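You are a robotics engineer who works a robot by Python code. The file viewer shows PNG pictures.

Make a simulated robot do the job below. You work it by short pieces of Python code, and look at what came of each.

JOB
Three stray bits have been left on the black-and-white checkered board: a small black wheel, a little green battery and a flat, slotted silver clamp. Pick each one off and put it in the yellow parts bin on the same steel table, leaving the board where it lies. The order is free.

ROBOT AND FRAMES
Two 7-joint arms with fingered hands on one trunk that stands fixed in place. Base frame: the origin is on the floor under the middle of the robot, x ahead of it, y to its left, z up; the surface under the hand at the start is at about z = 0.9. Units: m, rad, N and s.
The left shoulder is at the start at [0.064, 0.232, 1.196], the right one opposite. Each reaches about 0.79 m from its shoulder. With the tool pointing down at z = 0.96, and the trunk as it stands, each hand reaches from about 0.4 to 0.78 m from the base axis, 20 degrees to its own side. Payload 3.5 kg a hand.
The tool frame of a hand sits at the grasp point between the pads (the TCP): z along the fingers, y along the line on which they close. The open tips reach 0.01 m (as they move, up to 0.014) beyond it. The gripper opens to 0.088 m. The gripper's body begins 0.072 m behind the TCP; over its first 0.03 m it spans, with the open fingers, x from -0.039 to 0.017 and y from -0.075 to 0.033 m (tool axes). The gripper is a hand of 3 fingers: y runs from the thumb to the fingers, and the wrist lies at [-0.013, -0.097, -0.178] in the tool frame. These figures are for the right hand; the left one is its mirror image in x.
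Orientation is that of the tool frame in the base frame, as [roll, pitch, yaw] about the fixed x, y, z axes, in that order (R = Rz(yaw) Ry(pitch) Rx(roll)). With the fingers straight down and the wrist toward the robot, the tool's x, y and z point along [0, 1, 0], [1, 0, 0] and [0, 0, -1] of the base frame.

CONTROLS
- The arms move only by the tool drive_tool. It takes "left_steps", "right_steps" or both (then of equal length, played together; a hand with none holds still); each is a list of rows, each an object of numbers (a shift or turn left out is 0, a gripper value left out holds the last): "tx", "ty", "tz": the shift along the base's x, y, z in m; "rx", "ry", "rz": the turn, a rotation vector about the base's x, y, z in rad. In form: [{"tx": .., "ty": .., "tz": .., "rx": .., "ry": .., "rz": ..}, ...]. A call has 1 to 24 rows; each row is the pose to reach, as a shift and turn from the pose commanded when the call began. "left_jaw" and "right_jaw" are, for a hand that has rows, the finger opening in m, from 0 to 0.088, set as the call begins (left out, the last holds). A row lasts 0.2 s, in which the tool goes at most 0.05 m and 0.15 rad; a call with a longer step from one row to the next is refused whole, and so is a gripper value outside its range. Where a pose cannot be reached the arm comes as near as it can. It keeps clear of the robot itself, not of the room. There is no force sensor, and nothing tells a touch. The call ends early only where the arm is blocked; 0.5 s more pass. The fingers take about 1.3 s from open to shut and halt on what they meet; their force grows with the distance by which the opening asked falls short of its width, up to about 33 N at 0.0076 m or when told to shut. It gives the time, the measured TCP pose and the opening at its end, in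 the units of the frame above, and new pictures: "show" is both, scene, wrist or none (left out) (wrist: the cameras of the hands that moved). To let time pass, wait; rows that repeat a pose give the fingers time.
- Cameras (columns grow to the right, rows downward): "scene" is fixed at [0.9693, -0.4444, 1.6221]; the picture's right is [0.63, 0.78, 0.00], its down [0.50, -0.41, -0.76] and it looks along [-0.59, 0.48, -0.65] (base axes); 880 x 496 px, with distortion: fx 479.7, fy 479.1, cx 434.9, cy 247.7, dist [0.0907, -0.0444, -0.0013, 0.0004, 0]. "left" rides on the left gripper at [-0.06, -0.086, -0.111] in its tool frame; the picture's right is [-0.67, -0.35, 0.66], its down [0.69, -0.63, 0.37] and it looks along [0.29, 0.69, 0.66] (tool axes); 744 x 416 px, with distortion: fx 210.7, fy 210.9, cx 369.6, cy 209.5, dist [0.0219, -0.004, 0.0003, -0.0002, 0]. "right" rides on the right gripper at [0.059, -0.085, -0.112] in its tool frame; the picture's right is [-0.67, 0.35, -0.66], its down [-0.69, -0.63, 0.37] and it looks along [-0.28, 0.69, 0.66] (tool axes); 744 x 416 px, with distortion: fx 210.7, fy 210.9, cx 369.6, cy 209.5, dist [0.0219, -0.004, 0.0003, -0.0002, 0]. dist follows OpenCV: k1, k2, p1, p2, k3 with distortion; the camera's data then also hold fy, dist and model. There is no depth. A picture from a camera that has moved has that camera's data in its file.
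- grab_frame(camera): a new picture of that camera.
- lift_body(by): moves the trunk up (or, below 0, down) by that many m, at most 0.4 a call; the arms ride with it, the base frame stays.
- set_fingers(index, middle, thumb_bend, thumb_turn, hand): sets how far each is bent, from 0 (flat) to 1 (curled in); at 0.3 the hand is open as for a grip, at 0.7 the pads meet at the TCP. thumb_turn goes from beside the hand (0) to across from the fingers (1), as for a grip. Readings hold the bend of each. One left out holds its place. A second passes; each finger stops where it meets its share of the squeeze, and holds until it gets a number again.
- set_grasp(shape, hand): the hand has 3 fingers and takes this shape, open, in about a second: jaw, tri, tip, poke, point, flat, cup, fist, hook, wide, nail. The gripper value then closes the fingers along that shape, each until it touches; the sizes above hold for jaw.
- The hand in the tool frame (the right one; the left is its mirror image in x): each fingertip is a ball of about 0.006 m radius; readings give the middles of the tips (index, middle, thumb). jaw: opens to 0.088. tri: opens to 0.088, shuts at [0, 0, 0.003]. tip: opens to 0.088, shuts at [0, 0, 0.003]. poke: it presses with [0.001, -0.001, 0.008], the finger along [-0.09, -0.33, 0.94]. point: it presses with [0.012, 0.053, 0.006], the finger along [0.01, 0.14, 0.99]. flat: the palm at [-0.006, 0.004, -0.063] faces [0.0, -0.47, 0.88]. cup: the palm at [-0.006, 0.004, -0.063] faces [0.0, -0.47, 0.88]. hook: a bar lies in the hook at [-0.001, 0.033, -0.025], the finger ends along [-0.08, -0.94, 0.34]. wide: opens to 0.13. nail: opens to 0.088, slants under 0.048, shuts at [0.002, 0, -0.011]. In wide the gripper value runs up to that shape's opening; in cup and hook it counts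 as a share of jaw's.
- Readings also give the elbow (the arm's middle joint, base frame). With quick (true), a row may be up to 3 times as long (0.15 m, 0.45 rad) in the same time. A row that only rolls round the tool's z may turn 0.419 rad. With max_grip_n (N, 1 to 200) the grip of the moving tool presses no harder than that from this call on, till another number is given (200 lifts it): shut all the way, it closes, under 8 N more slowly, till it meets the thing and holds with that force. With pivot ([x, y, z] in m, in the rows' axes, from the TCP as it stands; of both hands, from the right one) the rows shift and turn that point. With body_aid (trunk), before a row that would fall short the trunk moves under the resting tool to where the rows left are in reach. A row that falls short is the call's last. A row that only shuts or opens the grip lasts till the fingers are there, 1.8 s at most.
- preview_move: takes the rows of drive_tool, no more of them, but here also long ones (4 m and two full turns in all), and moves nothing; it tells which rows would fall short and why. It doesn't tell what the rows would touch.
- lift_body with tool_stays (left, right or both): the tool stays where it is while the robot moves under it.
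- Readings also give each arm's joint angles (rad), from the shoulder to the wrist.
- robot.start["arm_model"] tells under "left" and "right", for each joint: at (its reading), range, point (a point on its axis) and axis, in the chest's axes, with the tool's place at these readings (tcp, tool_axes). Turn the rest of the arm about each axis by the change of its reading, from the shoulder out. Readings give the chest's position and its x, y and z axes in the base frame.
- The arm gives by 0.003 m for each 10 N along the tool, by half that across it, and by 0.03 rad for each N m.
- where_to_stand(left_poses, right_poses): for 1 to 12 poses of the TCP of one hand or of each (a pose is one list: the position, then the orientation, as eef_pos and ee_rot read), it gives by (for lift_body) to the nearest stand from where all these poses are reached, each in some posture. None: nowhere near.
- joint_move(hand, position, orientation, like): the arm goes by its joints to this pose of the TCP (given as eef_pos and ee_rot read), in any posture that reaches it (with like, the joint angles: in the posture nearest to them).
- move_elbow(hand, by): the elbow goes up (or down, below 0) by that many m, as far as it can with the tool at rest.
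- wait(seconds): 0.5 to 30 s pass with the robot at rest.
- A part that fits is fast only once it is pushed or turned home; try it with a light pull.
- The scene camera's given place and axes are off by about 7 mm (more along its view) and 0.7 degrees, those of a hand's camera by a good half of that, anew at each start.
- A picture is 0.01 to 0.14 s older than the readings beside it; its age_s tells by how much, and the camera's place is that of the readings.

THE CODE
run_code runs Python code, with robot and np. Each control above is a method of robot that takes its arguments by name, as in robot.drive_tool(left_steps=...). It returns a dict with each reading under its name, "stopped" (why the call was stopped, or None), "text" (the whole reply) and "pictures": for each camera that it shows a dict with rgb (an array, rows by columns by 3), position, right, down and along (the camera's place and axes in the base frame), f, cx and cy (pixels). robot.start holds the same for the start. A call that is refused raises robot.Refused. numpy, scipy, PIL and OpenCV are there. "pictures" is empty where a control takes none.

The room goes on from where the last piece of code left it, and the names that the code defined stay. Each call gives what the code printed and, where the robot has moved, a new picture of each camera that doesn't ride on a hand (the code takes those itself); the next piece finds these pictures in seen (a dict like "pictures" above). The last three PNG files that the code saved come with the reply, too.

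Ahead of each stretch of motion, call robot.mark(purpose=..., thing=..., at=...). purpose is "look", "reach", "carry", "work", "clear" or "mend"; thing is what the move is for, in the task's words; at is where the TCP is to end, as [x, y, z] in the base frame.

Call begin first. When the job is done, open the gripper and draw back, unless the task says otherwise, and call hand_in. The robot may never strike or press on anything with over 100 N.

Request:
begin()

```text
The code runs in /workdir/runs/start0.
t: 0.0
left_eef_pos: [0.3817, 0.2317, 1.3103]
left_ee_rot: [-3.141, 0.003, 1.57]
left_opening: 0.0876
left_shape: jaw
left_bend: [0.3, 0.3, 0.3, 0.97]
left_fingertips: [[-0.0048, 0.0488, 0.0016], [0.0093, 0.0504, 0.0033], [-0.0001, -0.0504, 0.001]]
left_joint angles: [2.061, 1.503, -0.941, 2.002, 2.578, -2.231, 1.827]
left_elbow: [0.1863, 0.4705, 1.3342]
right_eef_pos: [0.476, -0.1669, 1.2327]
right_ee_rot: [-3.139, 0.001, 1.571]
right_opening: 0.0878
right_shape: jaw
right_bend: [0.3, 0.3, 0.3, 0.97]
right_fingertips: [[0.0048, 0.0488, 0.0019], [-0.0086, 0.05, 0.0019], [0.0004, -0.0502, 0.001]]
right_joint angles: [1.991, 1.258, -1.182, 1.922, -2.204, 1.883, -2.615]
right_elbow: [0.2546, -0.4263, 1.3291]
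trunk travel left (down, up): [-0.25, 0.205]
chest position: [0.0068, 0.0003, 1.1746]
chest axes: [[0.9935, -0.0002, -0.1142], [0.0002, 1.0, -0.0002], [0.1142, 0.0002, 0.9935]]
at 0 s; pictures: scene
```

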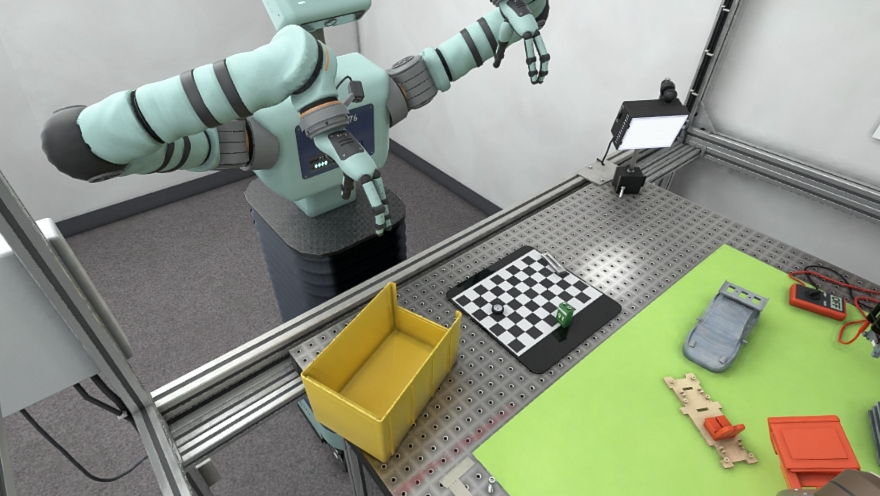

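```python
import numpy as np, cv2
from PIL import Image
print(robot.start.keys())
P={}
for c in ['scene','left','right']:
    r=robot.grab_frame(camera=c)
    p=r['pictures'][c]; P[c]=p
    print(c,{k:v for k,v in p.items() if k!='rgb'})
im=P['scene']['rgb']
Image.fromarray(im[230:390,430:640]).resize((1260,960),Image.BICUBIC).save('a.png')
Image.fromarray(P['right']['rgb']).resize((1488,832),Image.BICUBIC).save('b.png')
Image.fromarray(P['left']['rgb']).resize((1488,832),Image.BICUBIC).save('c.png')
print(robot.start['arm_model'])
```

```text
dict_keys(['stopped', 'text', 't', 'left_eef_pos', 'left_ee_rot', 'left_opening', 'left_shape', 'left_bend', 'left_fingertips', 'left_joint angles', 'left_elbow', 'right_eef_pos', 'right_ee_rot', 'right_opening', 'right_shape', 'right_bend', 'right_fingertips', 'right_joint angles', 'right_elbow', 'trunk travel left (down, up)', 'chest position', 'chest axes', 'pictures', 'arm_model'])
scene {'position': array([ 0.9693, -0.4444,  1.6221]), 'right': array([0.6303, 0.7763, 0.    ]), 'down': array([ 0.5018, -0.4074, -0.763 ]), 'along': array([-0.5923,  0.4809, -0.6464]), 'f': 479.7, 'cx': 434.9, 'cy': 247.7, 'fy': 479.1, 'dist': array([ 0.0907, -0.0444, -0.0013,  0.0004,  0.    ]), 'model': 'radial', 'age_s': 0.11}
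left {'position': array([0.2958, 0.1748, 1.4229]), 'right': array([-0.3489, -0.6714, -0.6538]), 'down': array([-0.6305,  0.6843, -0.3662]), 'along': array([ 0.6933,  0.2844, -0.6622]), 'f': 210.7, 'cx': 369.6, 'cy': 209.5, 'fy': 210.9, 'dist': array([ 0.0219, -0.004 ,  0.0003, -0.0002,  0.    ]), 'model': 'radial', 'age_s': 0.031}
right {'position': array([ 0.3909, -0.1072,  1.3456]), 'right': array([ 0.3511, -0.6702,  0.6539]), 'down': array([-0.6302, -0.6857, -0.3644]), 'along': array([ 0.6926, -0.2842, -0.663 ]), 'f': 210.7, 'cx': 369.6, 'cy': 209.5, 'fy': 210.9, 'dist': array([ 0.0219, -0.004 ,  0.0003, -0.0002,  0.    ]), 'model': 'radial', 'age_s': 0.048}
{'left': {'at': [2.06054, 1.5029, -0.94108, 2.00189, 2.5775, -2.22983, 1.82649], 'range': [[-1.15192, 2.96706], [-0.40143, 2.56563], [-2.56563, 2.56563], [0.03491, 2.51327], [-2.86234, 2.86234], [-2.86234, 2.86234], [-3.00197, 3.00197]], 'point': [[0.0369, 0.1727, 0.001], [0.0544, 0.2315, 0.029], [0.083, 0.3075, 0.0686], [0.1608, 0.4693, 0.1827], [0.1938, 0.4082, 0.2489], [0.2364, 0.2451, 0.3458], [0.2744, 0.2451, 0.306]], 'axis': [[0.0008, -0.9553, -0.2958], [-0.4726, -0.261, 0.8418], [-0.3162, -0.8413, -0.4384], [0.8664, -0.0678, -0.4948], [-0.219, 0.8387, -0.4985], [-0.9513, 0.219, -0.2169], [-0.6906, 0.0005, 0.7233]], 'slides': [False, False, False, False, False, False, False], 'tcp': [0.3533, 0.2324, 0.1804], 'tool_axes': [[0.0001, 1.0, -0.0006], [0.9932, 0.0, 0.1162], [0.1162, -0.0006, -0.9932]]}, 'right': {'at': [1.9916, 1.25768, -1.18229, 1.92091, -2.20348, 1.88269, -2.61398], 'range': [[-1.15192, 2.96706], [-0.40143, 2.56563], [-2.56563, 2.56563], [0.03491, 2.51327], [-2.86234, 2.86234], [-2.86234, 2.86234], [-3.00197, 3.00197]], 'point': [[0.0369, -0.1733, 0.0009], [0.055, -0.2324, 0.0277], [0.1024, -0.2967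, 0.07], [0.2283, -0.4265, 0.182], [0.2773, -0.3562, 0.2251], [0.3401, -0.1805, 0.2797], [0.378, -0.1805, 0.2399]], 'axis': [[-0.0007, -0.9554, 0.2953], [0.4107, -0.2695, -0.8711], [0.524, -0.712, 0.4674], [-0.6627, 0.0038, 0.7489], [0.3227, 0.9038, 0.281], [0.0289, 0.749, -0.662], [0.6897, 0.0012, -0.7241]], 'slides': [False, False, False, False, False, False, False], 'tcp': [0.4567, -0.1676, 0.1142], 'tool_axes': [[-0.0005, 1.0, 0.0011], [0.9934, 0.0004, 0.115], [0.115, 0.0012, -0.9934]]}}
at 0 s; pictures: a.png, b.png, c.png
```

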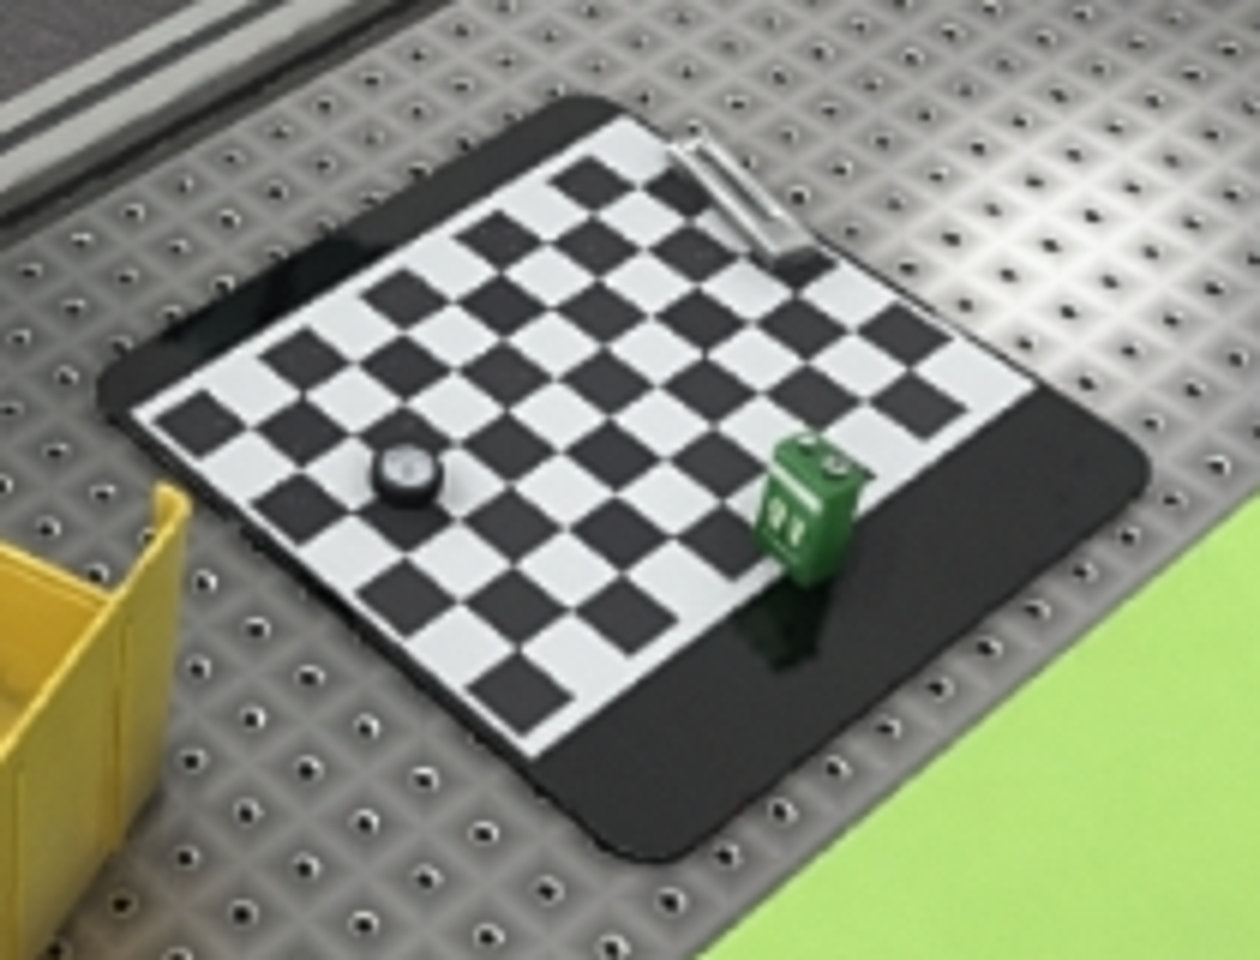

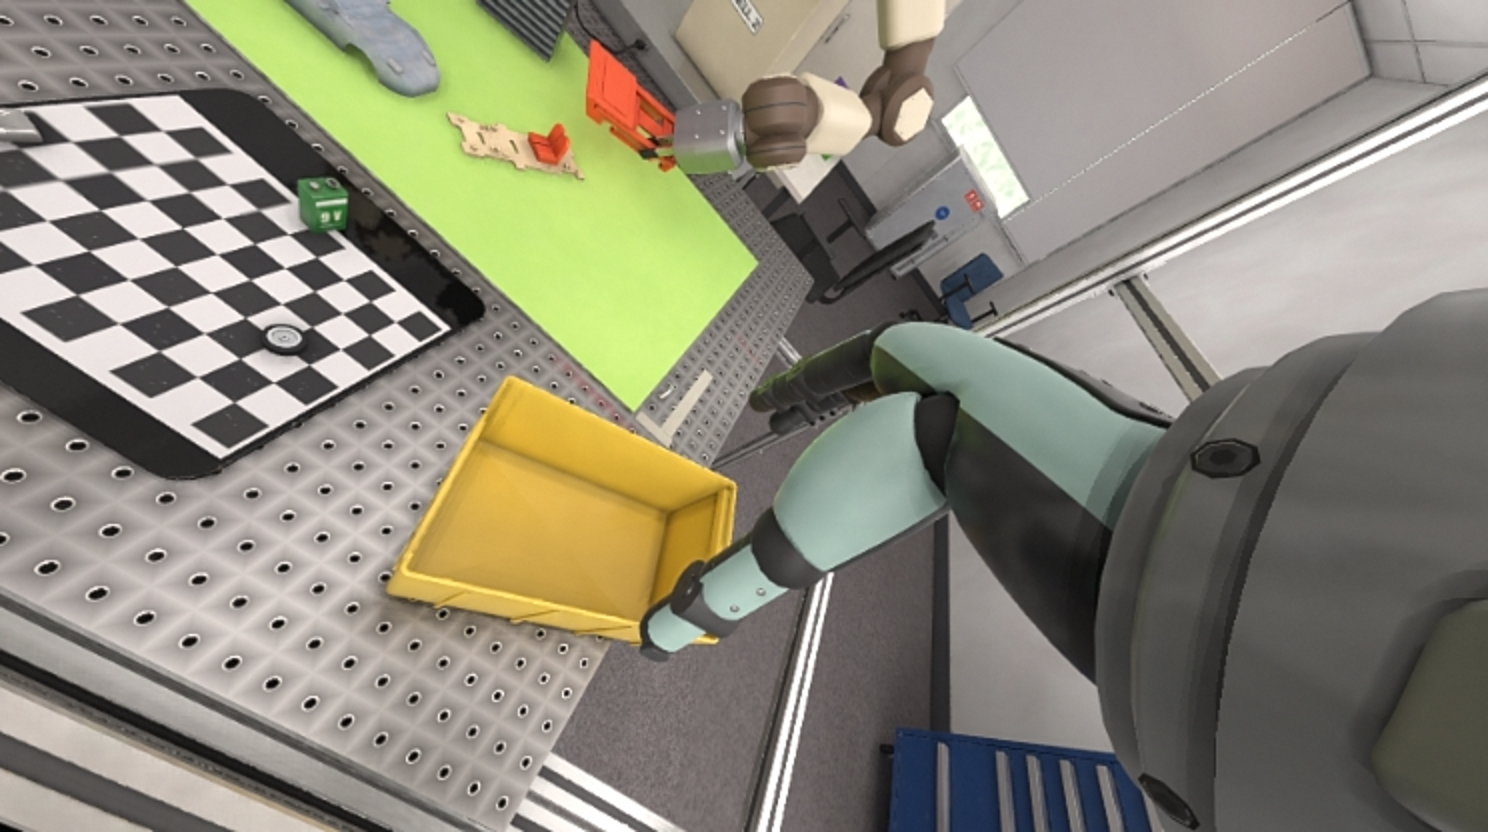

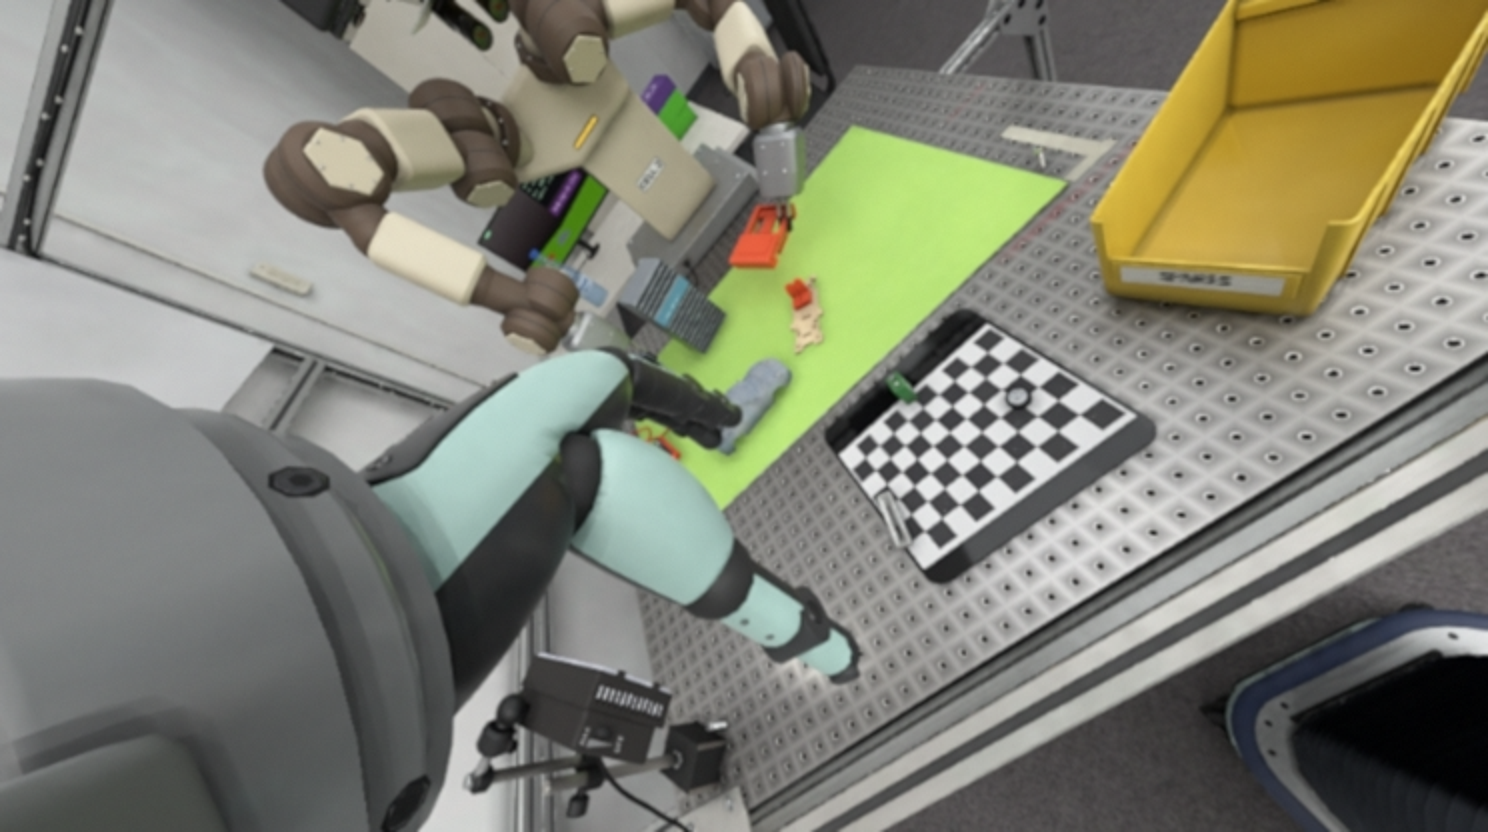

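```python
from scipy.optimize import least_squares
from scipy.spatial.transform import Rotation as Rot
def Kof(p): return np.array([[p['f'],0,p['cx']],[0,p['fy'],p['cy']],[0,0,1.]])
def Rof(p):
    R=np.array([p['right'],p['down'],p['along']],float); u,s,v=np.linalg.svd(R); return u@v
def proj(p,X):
    X=np.atleast_2d(np.array(X,float)); Xc=(X-p['position'])@Rof(p).T
    uv,_=cv2.projectPoints(Xc,np.zeros(3),np.zeros(3),Kof(p),np.array(p['dist'],float)); return uv.reshape(-1,2)
def ray(p,uv):
    n=cv2.undistortPoints(np.array(uv,float).reshape(-1,1,2),Kof(p),np.array(p['dist'],float)).reshape(-1,2)
    d=np.c_[n,np.ones(len(n))]@Rof(p); return d/np.linalg.norm(d,axis=1)[:,None]
def onz(p,uv,z):
    d=ray(p,uv); t=(z-p['position'][2])/d[:,2]; return p['position']+d*t[:,None]
def tri(obs):
    A=np.zeros((3,3));b=np.zeros(3)
    for p,uv in obs:
        d=ray(p,uv)[0]; M=np.eye(3)-np.outer(d,d); A+=M;b+=M@p['position']
    X=np.linalg.solve(A,b)
    return X,[np.round(proj(p,X)[0]-uv,1) for p,uv in obs]
S=lambda u,v:np.array([430+(u+.5)/6-.5,230+(v+.5)/6-.5])
H=lambda u,v:np.array([(u+.5)/2-.5,(v+.5)/2-.5])
sc,le,ri=P['scene'],P['left'],P['right']
print(tri([(sc,S(130,411)),(le,H(1139,418)),(ri,H(222,456))]))
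print(tri([(sc,S(625,115)),(le,H(925,568))]))
print(tri([(sc,S(1036,384)),(le,H(839,455)),(ri,H(181,97))]))
print(tri([(sc,S(531,757)),(le,H(986,324)),(ri,H(449,329))]))
print('wheel',tri([(sc,S(406,467)),(le,H(1018,397)),(ri,H(283,337))]))
print('batt',tri([(sc,S(818,460)),(le,H(896,379)),(ri,H(322,186))]))
print('clamp',tri([(sc,S(745,195)),(le,H(894,518))]))
```

```text
(array([0.45205903, 0.02907281, 0.89274582]), [array([ 3.5, -0.8]), array([-0. , -1.3]), array([-1.1,  5.3])])
(array([0.45014923, 0.28373691, 0.89068265]), [array([ 2.6, -0.7]), array([2.9, 0.3])])
(array([0.64153223, 0.28316045, 0.89763041]), [array([ 4.3, -2. ]), array([ 1.5, -1.2]), array([-2. ,  3.1])])
(array([0.64246321, 0.02855139, 0.89563346]), [array([ 4.2, -1.1]), array([ 1.6, -0.9]), array([-0.3,  2.3])])
wheel (array([0.53728854, 0.07902129, 0.90386501]), [array([ 4. , -1.4]), array([ 1.1, -0.9]), array([0.1, 4.1])])
batt (array([0.63921987, 0.15560699, 0.94388198]), [array([ 4.1, -2.4]), array([ 1.1, -0.6]), array([0.8, 4.2])])
clamp (array([0.514766  , 0.27574092, 0.8984684 ]), [array([ 2.5, -0.8]), array([2.5, 0.1])])
at 0 s; pictures: none, as the robot has not moved
```

```python
# inner corners: i along x (1..6), j along y (1..9)
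def corners(p,quad,up=4,win=3):
    # quad: px of white border corners (x0y0, x0y1, x1y1, x1y0)
    m=0.16
    src=np.array([[-m,-m],[-m,10+m],[7+m,10+m],[7+m,-m]],np.float32)
    un=cv2.undistortPoints(np.array(quad,float).reshape(-1,1,2),Kof(p),np.array(p['dist'],float)).reshape(-1,2).astype(np.float32)
    Hm=cv2.getPerspectiveTransform(src,un)
    g=np.array([[i,j] for i in range(1,7) for j in range(1,10)],np.float32)
    n=cv2.perspectiveTransform(g[None],Hm)[0]
    uv,_=cv2.projectPoints(np.c_[n,np.ones(len(n))].astype(float),np.zeros(3),np.zeros(3),Kof(p),np.array(p['dist'],float))
    return g,refine(p,uv.reshape(-1,2),up,win)
def refine(p,uv,up=4,win=3):
    gray=cv2.cvtColor(p['rgb'],cv2.COLOR_RGB2GRAY)
    big=cv2.resize(gray,None,fx=up,fy=up,interpolation=cv2.INTER_CUBIC)
    c=((uv+.5)*up-.5).astype(np.float32).reshape(-1,1,2)
    ok=(uv[:,0]>win+1)&(uv[:,0]<gray.shape[1]-win-2)&(uv[:,1]>win+1)&(uv[:,1]<gray.shape[0]-win-2)
    out=np.full((len(uv),2),np.nan)
    if ok.any():
        cc=cv2.cornerSubPix(big,c[ok].copy(),(win*up,win*up),(-1,-1),(3,50,0.01))
        out[ok]=(cc.reshape(-1,2)+.5)/up-.5
    return out
q_ri0=proj(ri,[0.451,0.284,0.895])[0]+[0,-4]
Q={'scene':[S(130,411),S(625,115),S(1036,384),S(531,757)],'left':[H(1139,418),H(925,568),H(839,455),H(986,324)],'right':[H(222,456),q_ri0,H(181,97),H(449,329)]}
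C={}
for c in Q:
    g,uv=corners(P[c],Q[c]); C[c]=uv
    ok=~np.isnan(uv[:,0])
    un=cv2.undistortPoints(uv[ok].reshape(-1,1,2),Kof(P[c]),np.array(P[c]['dist'],float)).reshape(-1,2)
    Hm,inl=cv2.findHomography(g[ok],un*P[c]['f'],cv2.RANSAC,0.6)
    idx=np.where(ok)[0][inl.ravel()==0]; C[c][idx]=np.nan
    print(c,ok.sum(),inl.sum())
def adj(p,d):
    q=dict(p); R=Rot.from_rotvec(d[3:]).as_matrix()
    q['position']=p['position']+d[:3]
    for k in ['right','down','along']: q[k]=R@p[k]
    return q
def boardpts(b,g):
    c,s=np.cos(b[3]),np.sin(b[3]); gg=(g-[3.5,5])*b[4]
    return np.c_[b[0]+c*gg[:,0]-s*gg[:,1],b[1]+s*gg[:,0]+c*gg[:,1],np.full(len(g),b[2])]
def res(x):
    b=x[:5]; X=boardpts(b,g); r=[]
    for k,c in enumerate(Q):
        d=x[5+6*k:11+6*k]; ok=~np.isnan(C[c][:,0])
        r.append(((proj(adj(P[c],d),X[ok])-C[c][ok])/0.25).ravel())
        s=(0.005,0.008) if c=='scene' else (0.003,0.005)
        r.append(d[:3]/s[0]); r.append(d[3:]/s[1])
    return np.concatenate(r)
sol=least_squares(res,np.r_[0.547,0.156,0.895,0,0.025,np.zeros(18)],loss='soft_l1')
print(sol.x[:5]); print(sol.x[5:].reshape(3,6).round(4)); print(np.sqrt(np.mean(sol.fun**2)))
cov=np.linalg.inv(sol.jac.T@sol.jac); print(np.sqrt(np.diag(cov))[:5])
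PA={c:adj(P[c],sol.x[5+6*k:11+6*k]) for k,c in enumerate(Q)}
B=sol.x[:5]
def rect(p,x0,x1,y0,y1,z,res=0.00025):
    xs=np.arange(x1,x0,-res); ys=np.arange(y1,y0,-res)
    Xg,Yg=np.meshgrid(xs,ys,indexing='ij')
    uv=proj(p,np.c_[Xg.ravel(),Yg.ravel(),np.full(Xg.size,z)]).reshape(Xg.shape+(2,)).astype(np.float32)
    return cv2.remap(p['rgb'],uv[...,0],uv[...,1],cv2.INTER_CUBIC)
for n,c in zip('abc',Q): Image.fromarray(rect(PA[c],0.40,0.72,0.0,0.33,B[2],0.0003)).save(n+'.png')
```

```text
scene 54 52
left 54 52
right 49 30
[5.47771488e-01 1.57903435e-01 9.05545127e-01 1.02237171e-04
 2.48705915e-02]
[[-0.0003  0.0017  0.0054  0.0084  0.0011 -0.0069]
 [ 0.0023 -0.0001  0.001  -0.0046 -0.0023 -0.0004]
 [-0.0021 -0.0005 -0.0034  0.0042 -0.0056  0.0037]]
0.4022388179303882
[0.00290624 0.00278271 0.00476075 0.00359532 0.00017706]
at 0 s; pictures: a.png, b.png, c.png
```

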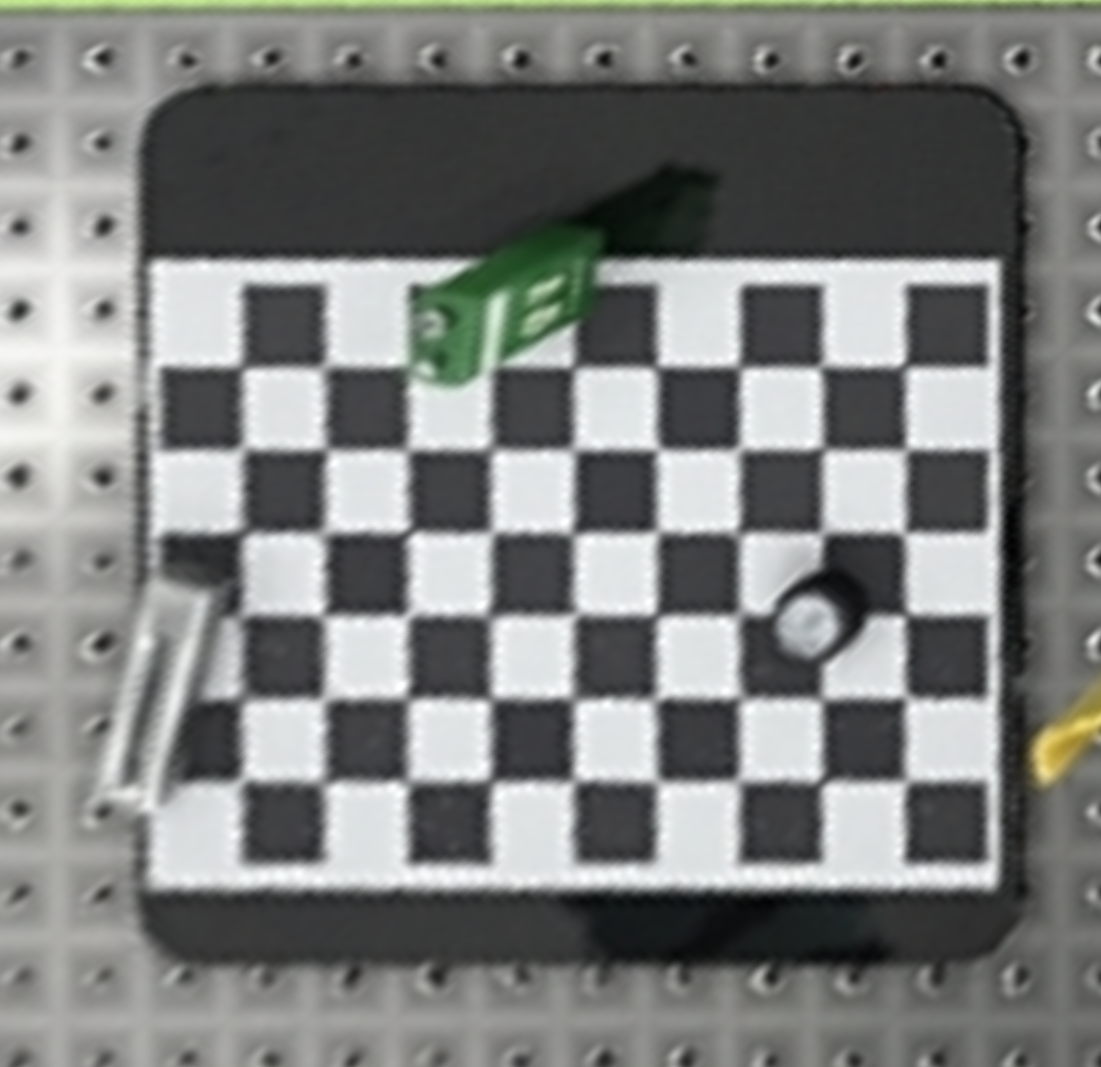

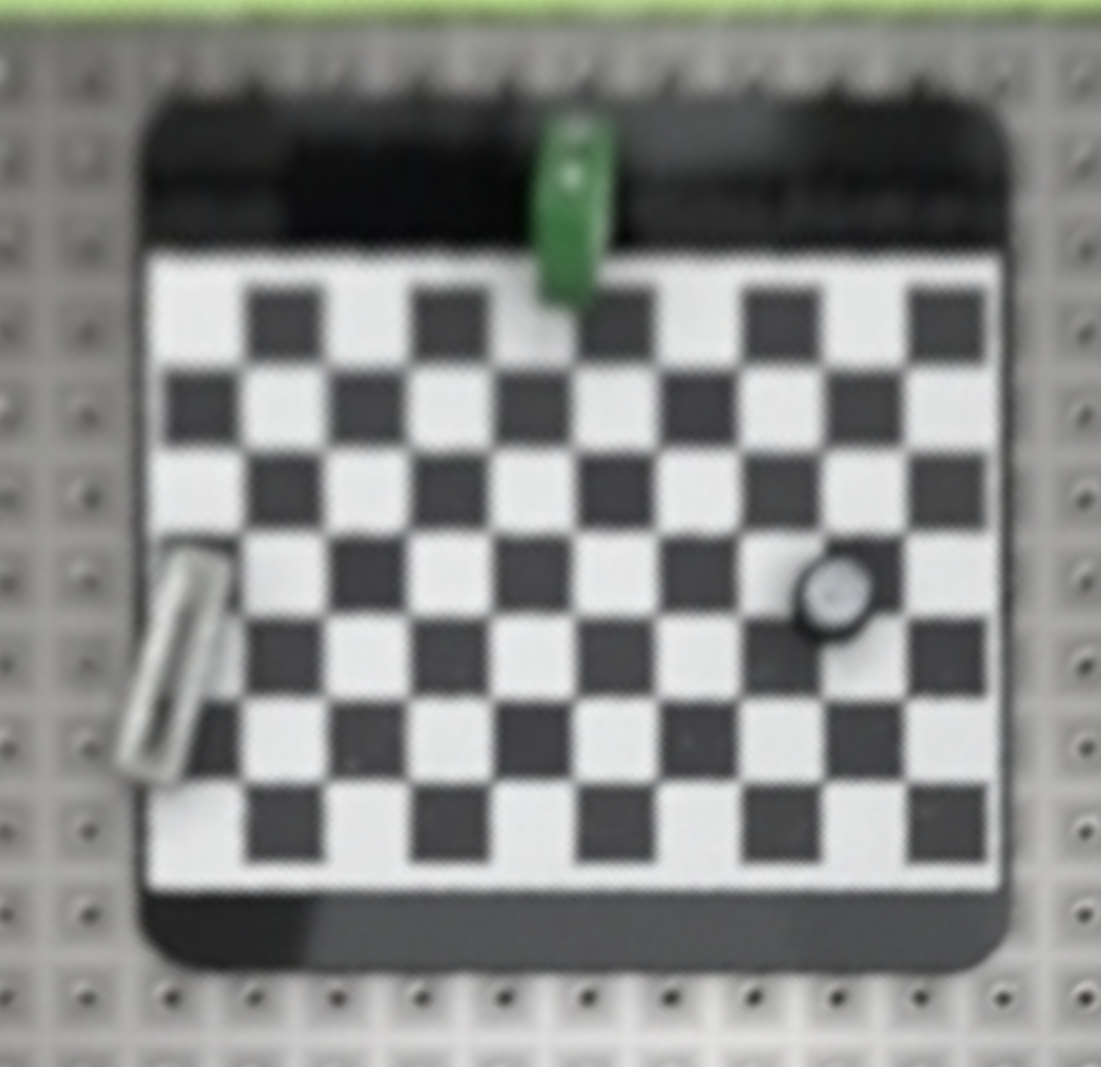

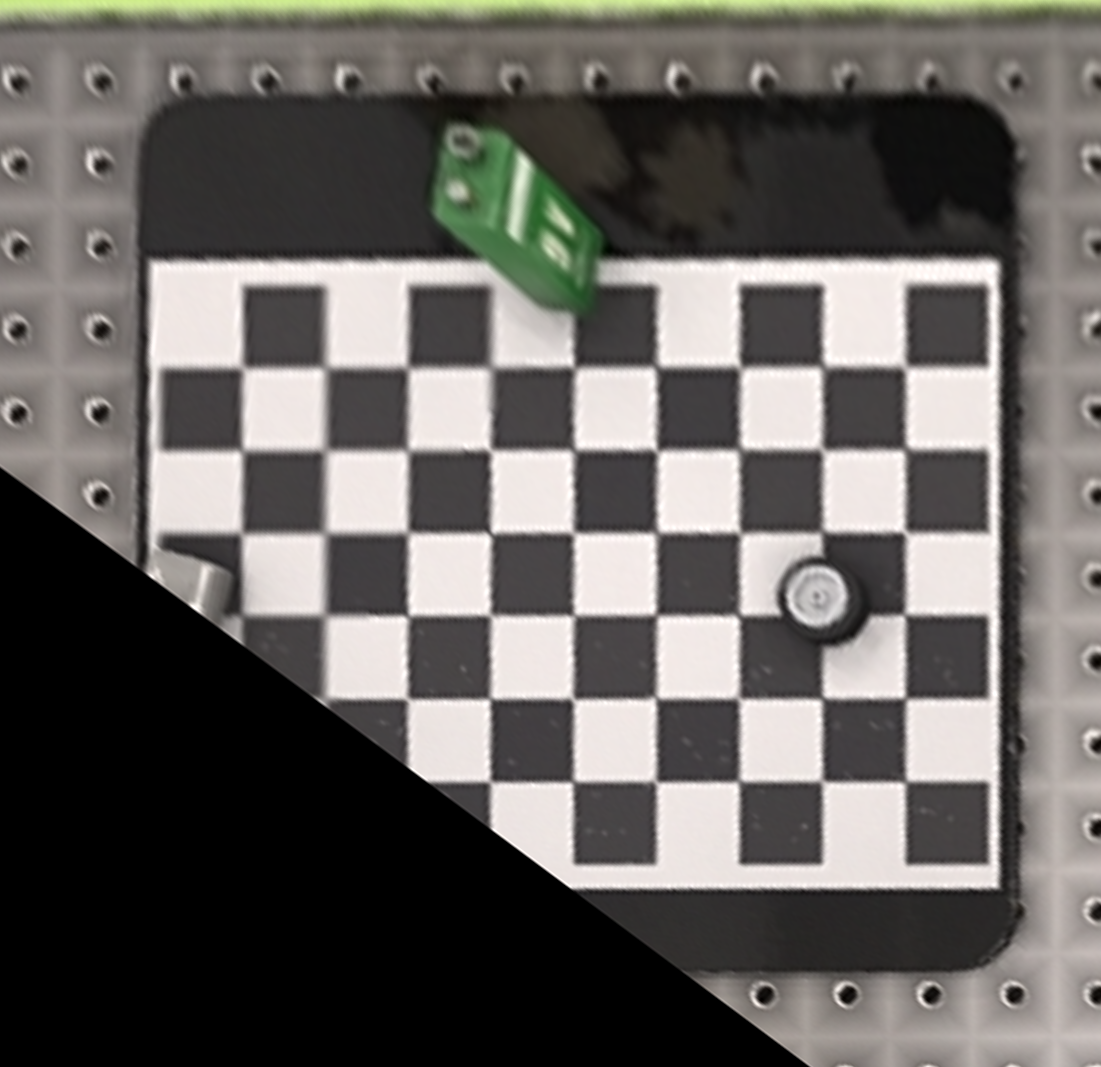

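```python
def RP(c,u,v): return (PA[c],proj(PA[c],[0.72-v*0.0003,0.33-u*0.0003,B[2]])[0])
print('wheel top',tri([RP('scene',805,627),RP('left',836,594),RP('right',817,596)]))
print('batt term1',tri([RP('scene',432,322),RP('left',578,130),RP('right',464,141)]))
print('batt term2',tri([RP('scene',425,368),RP('left',570,173),RP('right',457,190)]))
print('clamp near-left',tri([RP('scene',98,800),RP('left',118,765)]))
print('clamp near-right',tri([RP('scene',146,815),RP('left',170,785)]))
print('clamp far-left',tri([RP('scene',155,578),RP('left',178,545),RP('right',158,548)]))
print('clamp far-r',tri([RP('scene',207,592),RP('left',232,562),RP('right',208,565)]))
Image.fromarray(sc['rgb'][270:480,290:480]).resize((950,1050),Image.BICUBIC).save('a.png')
Image.fromarray(sc['rgb'][240:285,530:580]).resize((1000,900),Image.BICUBIC).save('b.png')
Image.fromarray(le['rgb'][235:285,425:475]).resize((1000,1000),Image.BICUBIC).save('c.png')
```

```text
wheel top (array([0.5376854 , 0.08099577, 0.91508949]), [array([-0.2,  0.1]), array([-0.1, -0.1]), array([-0.3, -0.1])])
batt term1 (array([0.64611403, 0.15824362, 0.95298168]), [array([ 0., -0.]), array([-0., -0.]), array([-0. ,  0.1])])
batt term2 (array([0.63343614, 0.16021748, 0.95322194]), [array([ 0.2, -0. ]), array([0.2, 0.1]), array([ 0.2, -0.1])])
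clamp near-left (array([0.48652948, 0.29184168, 0.91485474]), [array([ 0.3, -0.1]), array([0.3, 0. ])])
clamp near-right (array([0.48142625, 0.27731518, 0.91425449]), [array([-0.,  0.]), array([-0., -0.])])
clamp far-left (array([0.55199992, 0.27462448, 0.91454088]), [array([ 0.1, -0. ]), array([ 0.1, -0. ]), array([-0.2, -0. ])])
clamp far-r (array([0.54726293, 0.25935319, 0.91439168]), [array([-0.1, -0.1]), array([-0.2,  0. ]), array([0.6, 0.4])])
at 0 s; pictures: a.png, b.png, c.png
```

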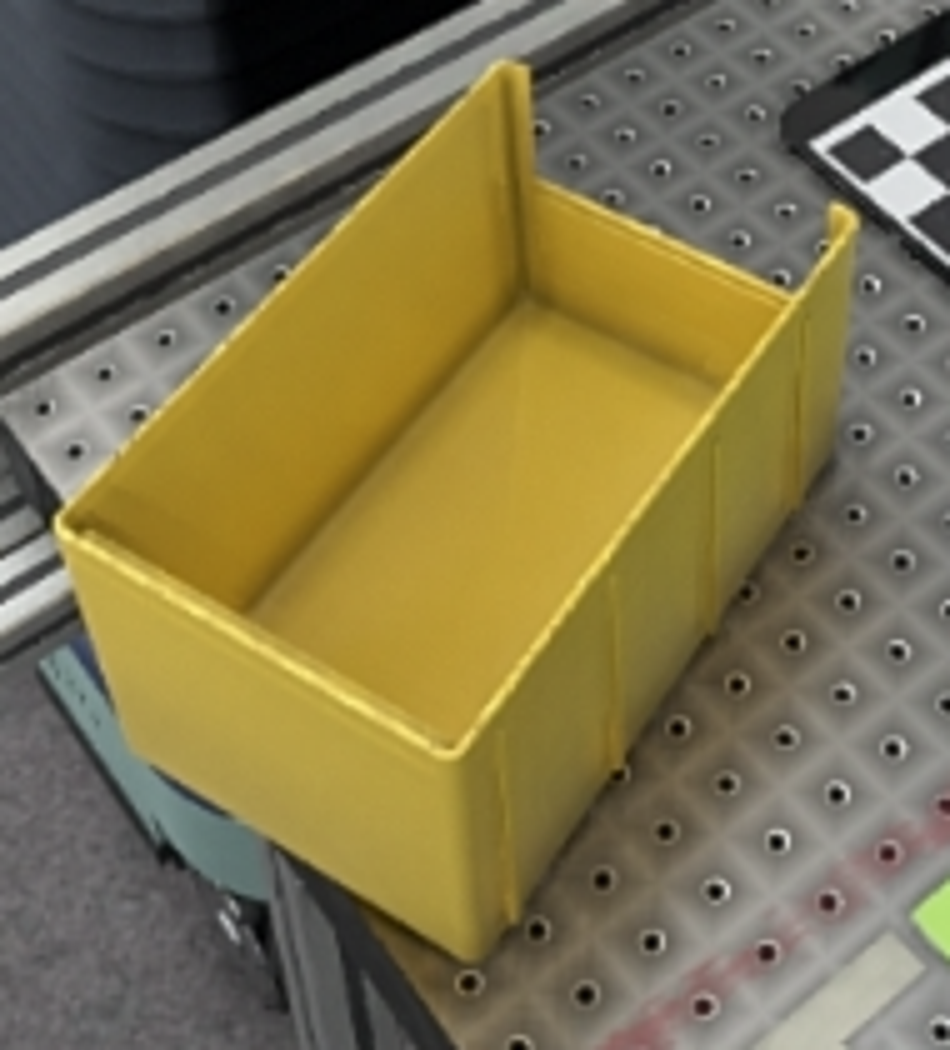

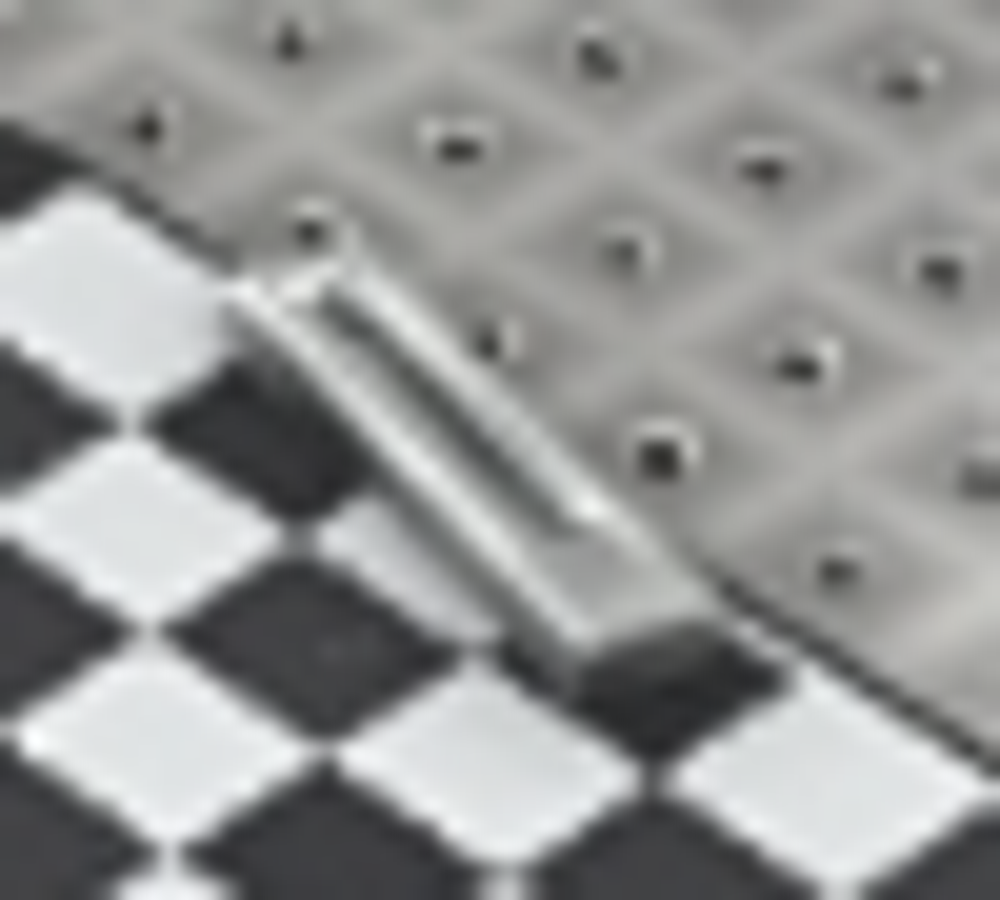

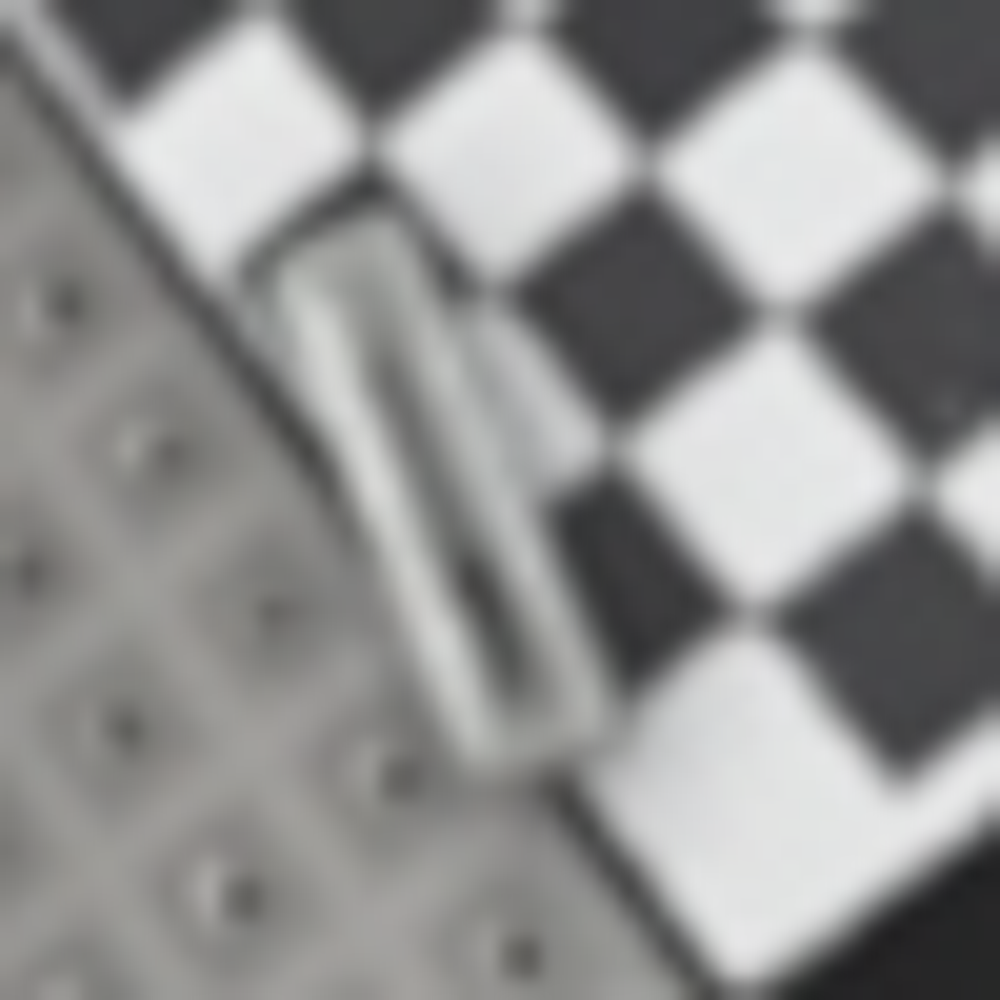

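```python
SB=lambda u,v:np.array([290+(u+.5)/5-.5,270+(v+.5)/5-.5])
s_,l_,r_=PA['scene'],PA['left'],PA['right']
print('front far post',tri([(s_,SB(848,212)),(l_,H(1098,218)),(r_,H(510,379))]))
print('front near post',tri([(s_,SB(508,64)),(l_,H(1352,226)),(r_,H(397,573))]))
print('back far',tri([(s_,SB(455,755)),(r_,H(735,483))]))
zt=1.02
for z in (1.0,1.01,1.02,1.03): print(z,onz(s_,[SB(848,212),SB(508,64),SB(455,755),SB(60,522)],z).round(3).tolist())
print('floor corner',tri([(s_,SB(525,293)),(l_,H(1305,262))]), tri([(l_,H(1230,108)),(r_,H(668,513))]))
print('base',onz(s_,[SB(470,962),SB(833,455),SB(130,755)],0.9))
print('low wall',tri([(s_,SB(535,178)),(l_,H(1313,266))]))
print('holes',tri([RP('scene',1018,58),RP('right',1013,78)]),tri([RP('scene',1016,976),RP('right',1013,995),RP('left',1003,998)]))
```

```text
front far post (array([ 0.57115493, -0.0587738 ,  1.02478759]), [array([-0.6,  0.1]), array([-1.4, -0.4]), array([-0.9,  0.6])])
front near post (array([ 0.43634975, -0.10354169,  1.02024293]), [array([-0.7,  0.1]), array([-0.3,  0. ]), array([-0.4, -0.8])])
back far (array([ 0.65154746, -0.2720213 ,  1.02502872]), [array([ 0., -0.]), array([0., 0.])])
1.0 [[0.555, -0.042, 1.0], [0.419, -0.091, 1.0], [0.638, -0.265, 1.0], [0.497, -0.314, 1.0]]
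1.01 [[0.562, -0.048, 1.01], [0.428, -0.097, 1.01], [0.644, -0.268, 1.01], [0.505, -0.316, 1.01]]
1.02 [[0.568, -0.055, 1.02], [0.437, -0.102, 1.02], [0.649, -0.271, 1.02], [0.512, -0.318, 1.02]]
1.03 [[0.575, -0.061, 1.03], [0.445, -0.108, 1.03], [0.654, -0.273, 1.03], [0.52, -0.32, 1.03]]
floor corner (array([ 0.46561504, -0.12342511,  0.93678062]), [array([-1.3, -0.3]), array([-2.6,  0.6])]) (array([ 0.64106906, -0.26821968,  0.90958561]), [array([-0.5, -0.2]), array([-0.2,  0.3])])
base [[ 0.64466989 -0.27138563  0.9       ]
 [ 0.57523006 -0.06219632  0.9       ]
 [ 0.51786652 -0.31793352  0.9       ]]
low wall (array([ 0.44787978, -0.10275135,  0.97000042]), [array([-0.7, -0.1]), array([-1.5,  0.4])])
holes (array([0.70056116, 0.02794813, 0.90006859]), [array([-0.1,  0.1]), array([-0. , -0.1])]) (array([0.42226452, 0.02809368, 0.89984799]), [array([-0.5, -0. ]), array([ 0.1, -0.3]), array([-0.5,  0.1])])
at 0 s; pictures: none, as the robot has not moved
```

```python
def ori(th): return [-np.pi,0,np.pi/2+np.radians(th)]
def Rt(th): return Rot.from_euler('xyz',ori(th))
st=robot.start
p0=np.array(st['left_eef_pos']); R0=Rot.from_euler('xyz',st['left_ee_rot'])
def row(p,R,p0,R0):
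    d=np.array(p)-p0; rv=(R*R0.inv()).as_rotvec()
    return dict(tx=float(d[0]),ty=float(d[1]),tz=float(d[2]),rx=float(rv[0]),ry=float(rv[1]),rz=float(rv[2]))
tests={'batt99':[([0.64,0.159,1.03],-99),([0.64,0.159,0.937],-99)],
'batt9':[([0.64,0.159,1.03],-9),([0.64,0.159,0.937],-9),([0.64,0.159,1.04],-9),([0.51,-0.03,1.04],-85),([0.535,-0.16,1.04],-85),([0.535,-0.16,0.94],-85)],
'clamp':[([0.517,0.276,1.0],-105),([0.517,0.276,0.915],-105),([0.51,-0.03,1.02],-85),([0.535,-0.16,1.02],-85),([0.535,-0.16,0.92],-85)],
'wheel':[([0.538,0.081,1.0],-85),([0.538,0.081,0.915],-85)]}
for k,v in tests.items():
    r=robot.preview_move(left_steps=[row(p,Rt(t),p0,R0) for p,t in v]); print(k,r['text'])
r=robot.where_to_stand(left_poses=[[0.64,0.159,0.937]+ori(-99),[0.517,0.276,0.915]+ori(-105),[0.535,-0.16,0.92]+ori(-85),[0.538,0.081,0.915]+ori(-85)]); print(r['text'])
Image.fromarray(sc['rgb'][20:250,260:440]).resize((900,1150),Image.BICUBIC).save('a.png')
```

```text
batt99 left hand would fall short: row 1, 2 (row 1: the arm is stretched; short by 0.011 m and 0.052 rad; the last pose is in reach with the trunk moved by -0.15 m; with body_aid the robot looks for a place from which the rows are in reach)
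left fingertips at the last pose, as now bent (base frame): [[0.626, 0.112, 0.937], [0.64, 0.109, 0.936], [0.646, 0.209, 0.938]]
batt9 every row is in reach
left fingertips at the last pose, as now bent (base frame): [[0.533, -0.208, 0.94], [0.547, -0.208, 0.939], [0.529, -0.109, 0.941]]
clamp every row is in reach
left fingertips at the last pose, as now bent (base frame): [[0.533, -0.208, 0.92], [0.547, -0.208, 0.919], [0.529, -0.109, 0.921]]
wheel every row is in reach
left fingertips at the last pose, as now bent (base frame): [[0.536, 0.033, 0.915], [0.55, 0.033, 0.914], [0.532, 0.132, 0.916]]
by: None
at 0 s; pictures: scene, a.png
```

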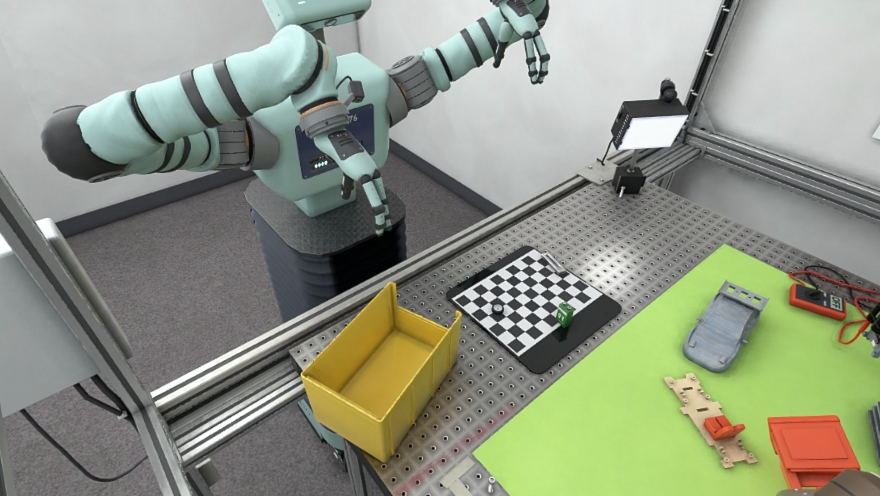

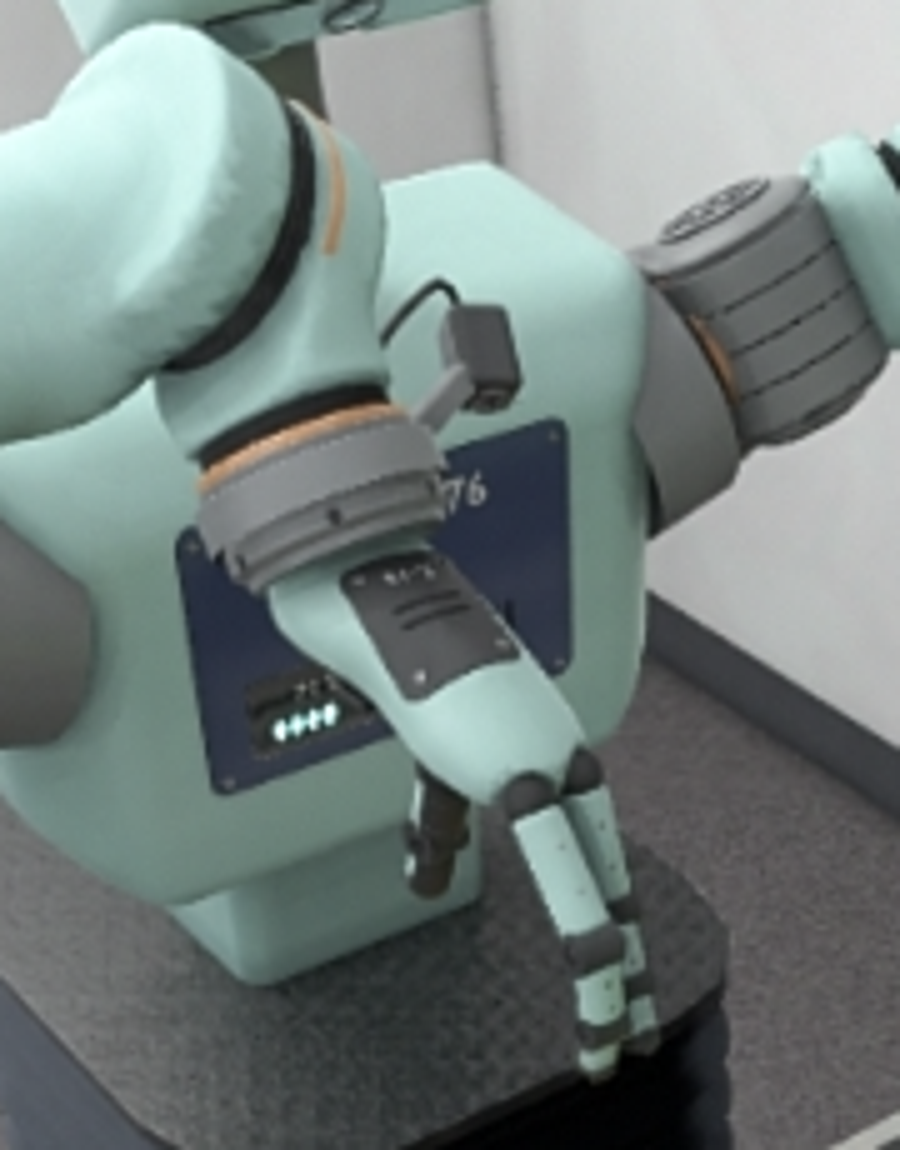

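```python
def Rl(th,lean):  # lean about tool y: wrist toward robot
    return Rt(th)*Rot.from_rotvec([0,np.radians(lean),0])
for lean in (5,8,12,15):
    R=Rl(-99,lean); print(lean,R.as_matrix()[:,2].round(2))
    v=[([0.62,0.165,1.03],R),([0.64,0.159,0.99],R),([0.64,0.159,0.937],R),([0.63,0.159,1.0],R),([0.51,-0.03,1.04],Rl(-85,lean)),([0.545,-0.18,1.03],Rl(-85,lean)),([0.545,-0.18,0.937],Rl(-85,lean))]
    print(robot.preview_move(left_steps=[row(p,t,p0,R0) for p,t in v])['text'])
# battery footprint from top face
Image.fromarray(rect(PA['right'],0.61,0.67,0.13,0.19,0.9505,0.0001)).save('a.png')
Image.fromarray(rect(PA['scene'],0.61,0.67,0.13,0.19,0.9505,0.0001)).save('b.png')
```

```text
5 [ 0.09 -0.01 -1.  ]
every row is in reach
left fingertips at the last pose, as now bent (base frame): [[0.543, -0.228, 0.936], [0.557, -0.228, 0.936], [0.539, -0.129, 0.938]]
8 [ 0.14 -0.02 -0.99]
every row is in reach
left fingertips at the last pose, as now bent (base frame): [[0.543, -0.228, 0.936], [0.557, -0.228, 0.937], [0.539, -0.129, 0.938]]
12 [ 0.21 -0.03 -0.98]
every row is in reach
left fingertips at the last pose, as now bent (base frame): [[0.543, -0.228, 0.936], [0.557, -0.228, 0.938], [0.539, -0.129, 0.938]]
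15 [ 0.26 -0.04 -0.97]
every row is in reach
left fingertips at the last pose, as now bent (base frame): [[0.543, -0.228, 0.935], [0.557, -0.228, 0.938], [0.539, -0.129, 0.938]]
at 0 s; pictures: scene, a.png, b.png
```

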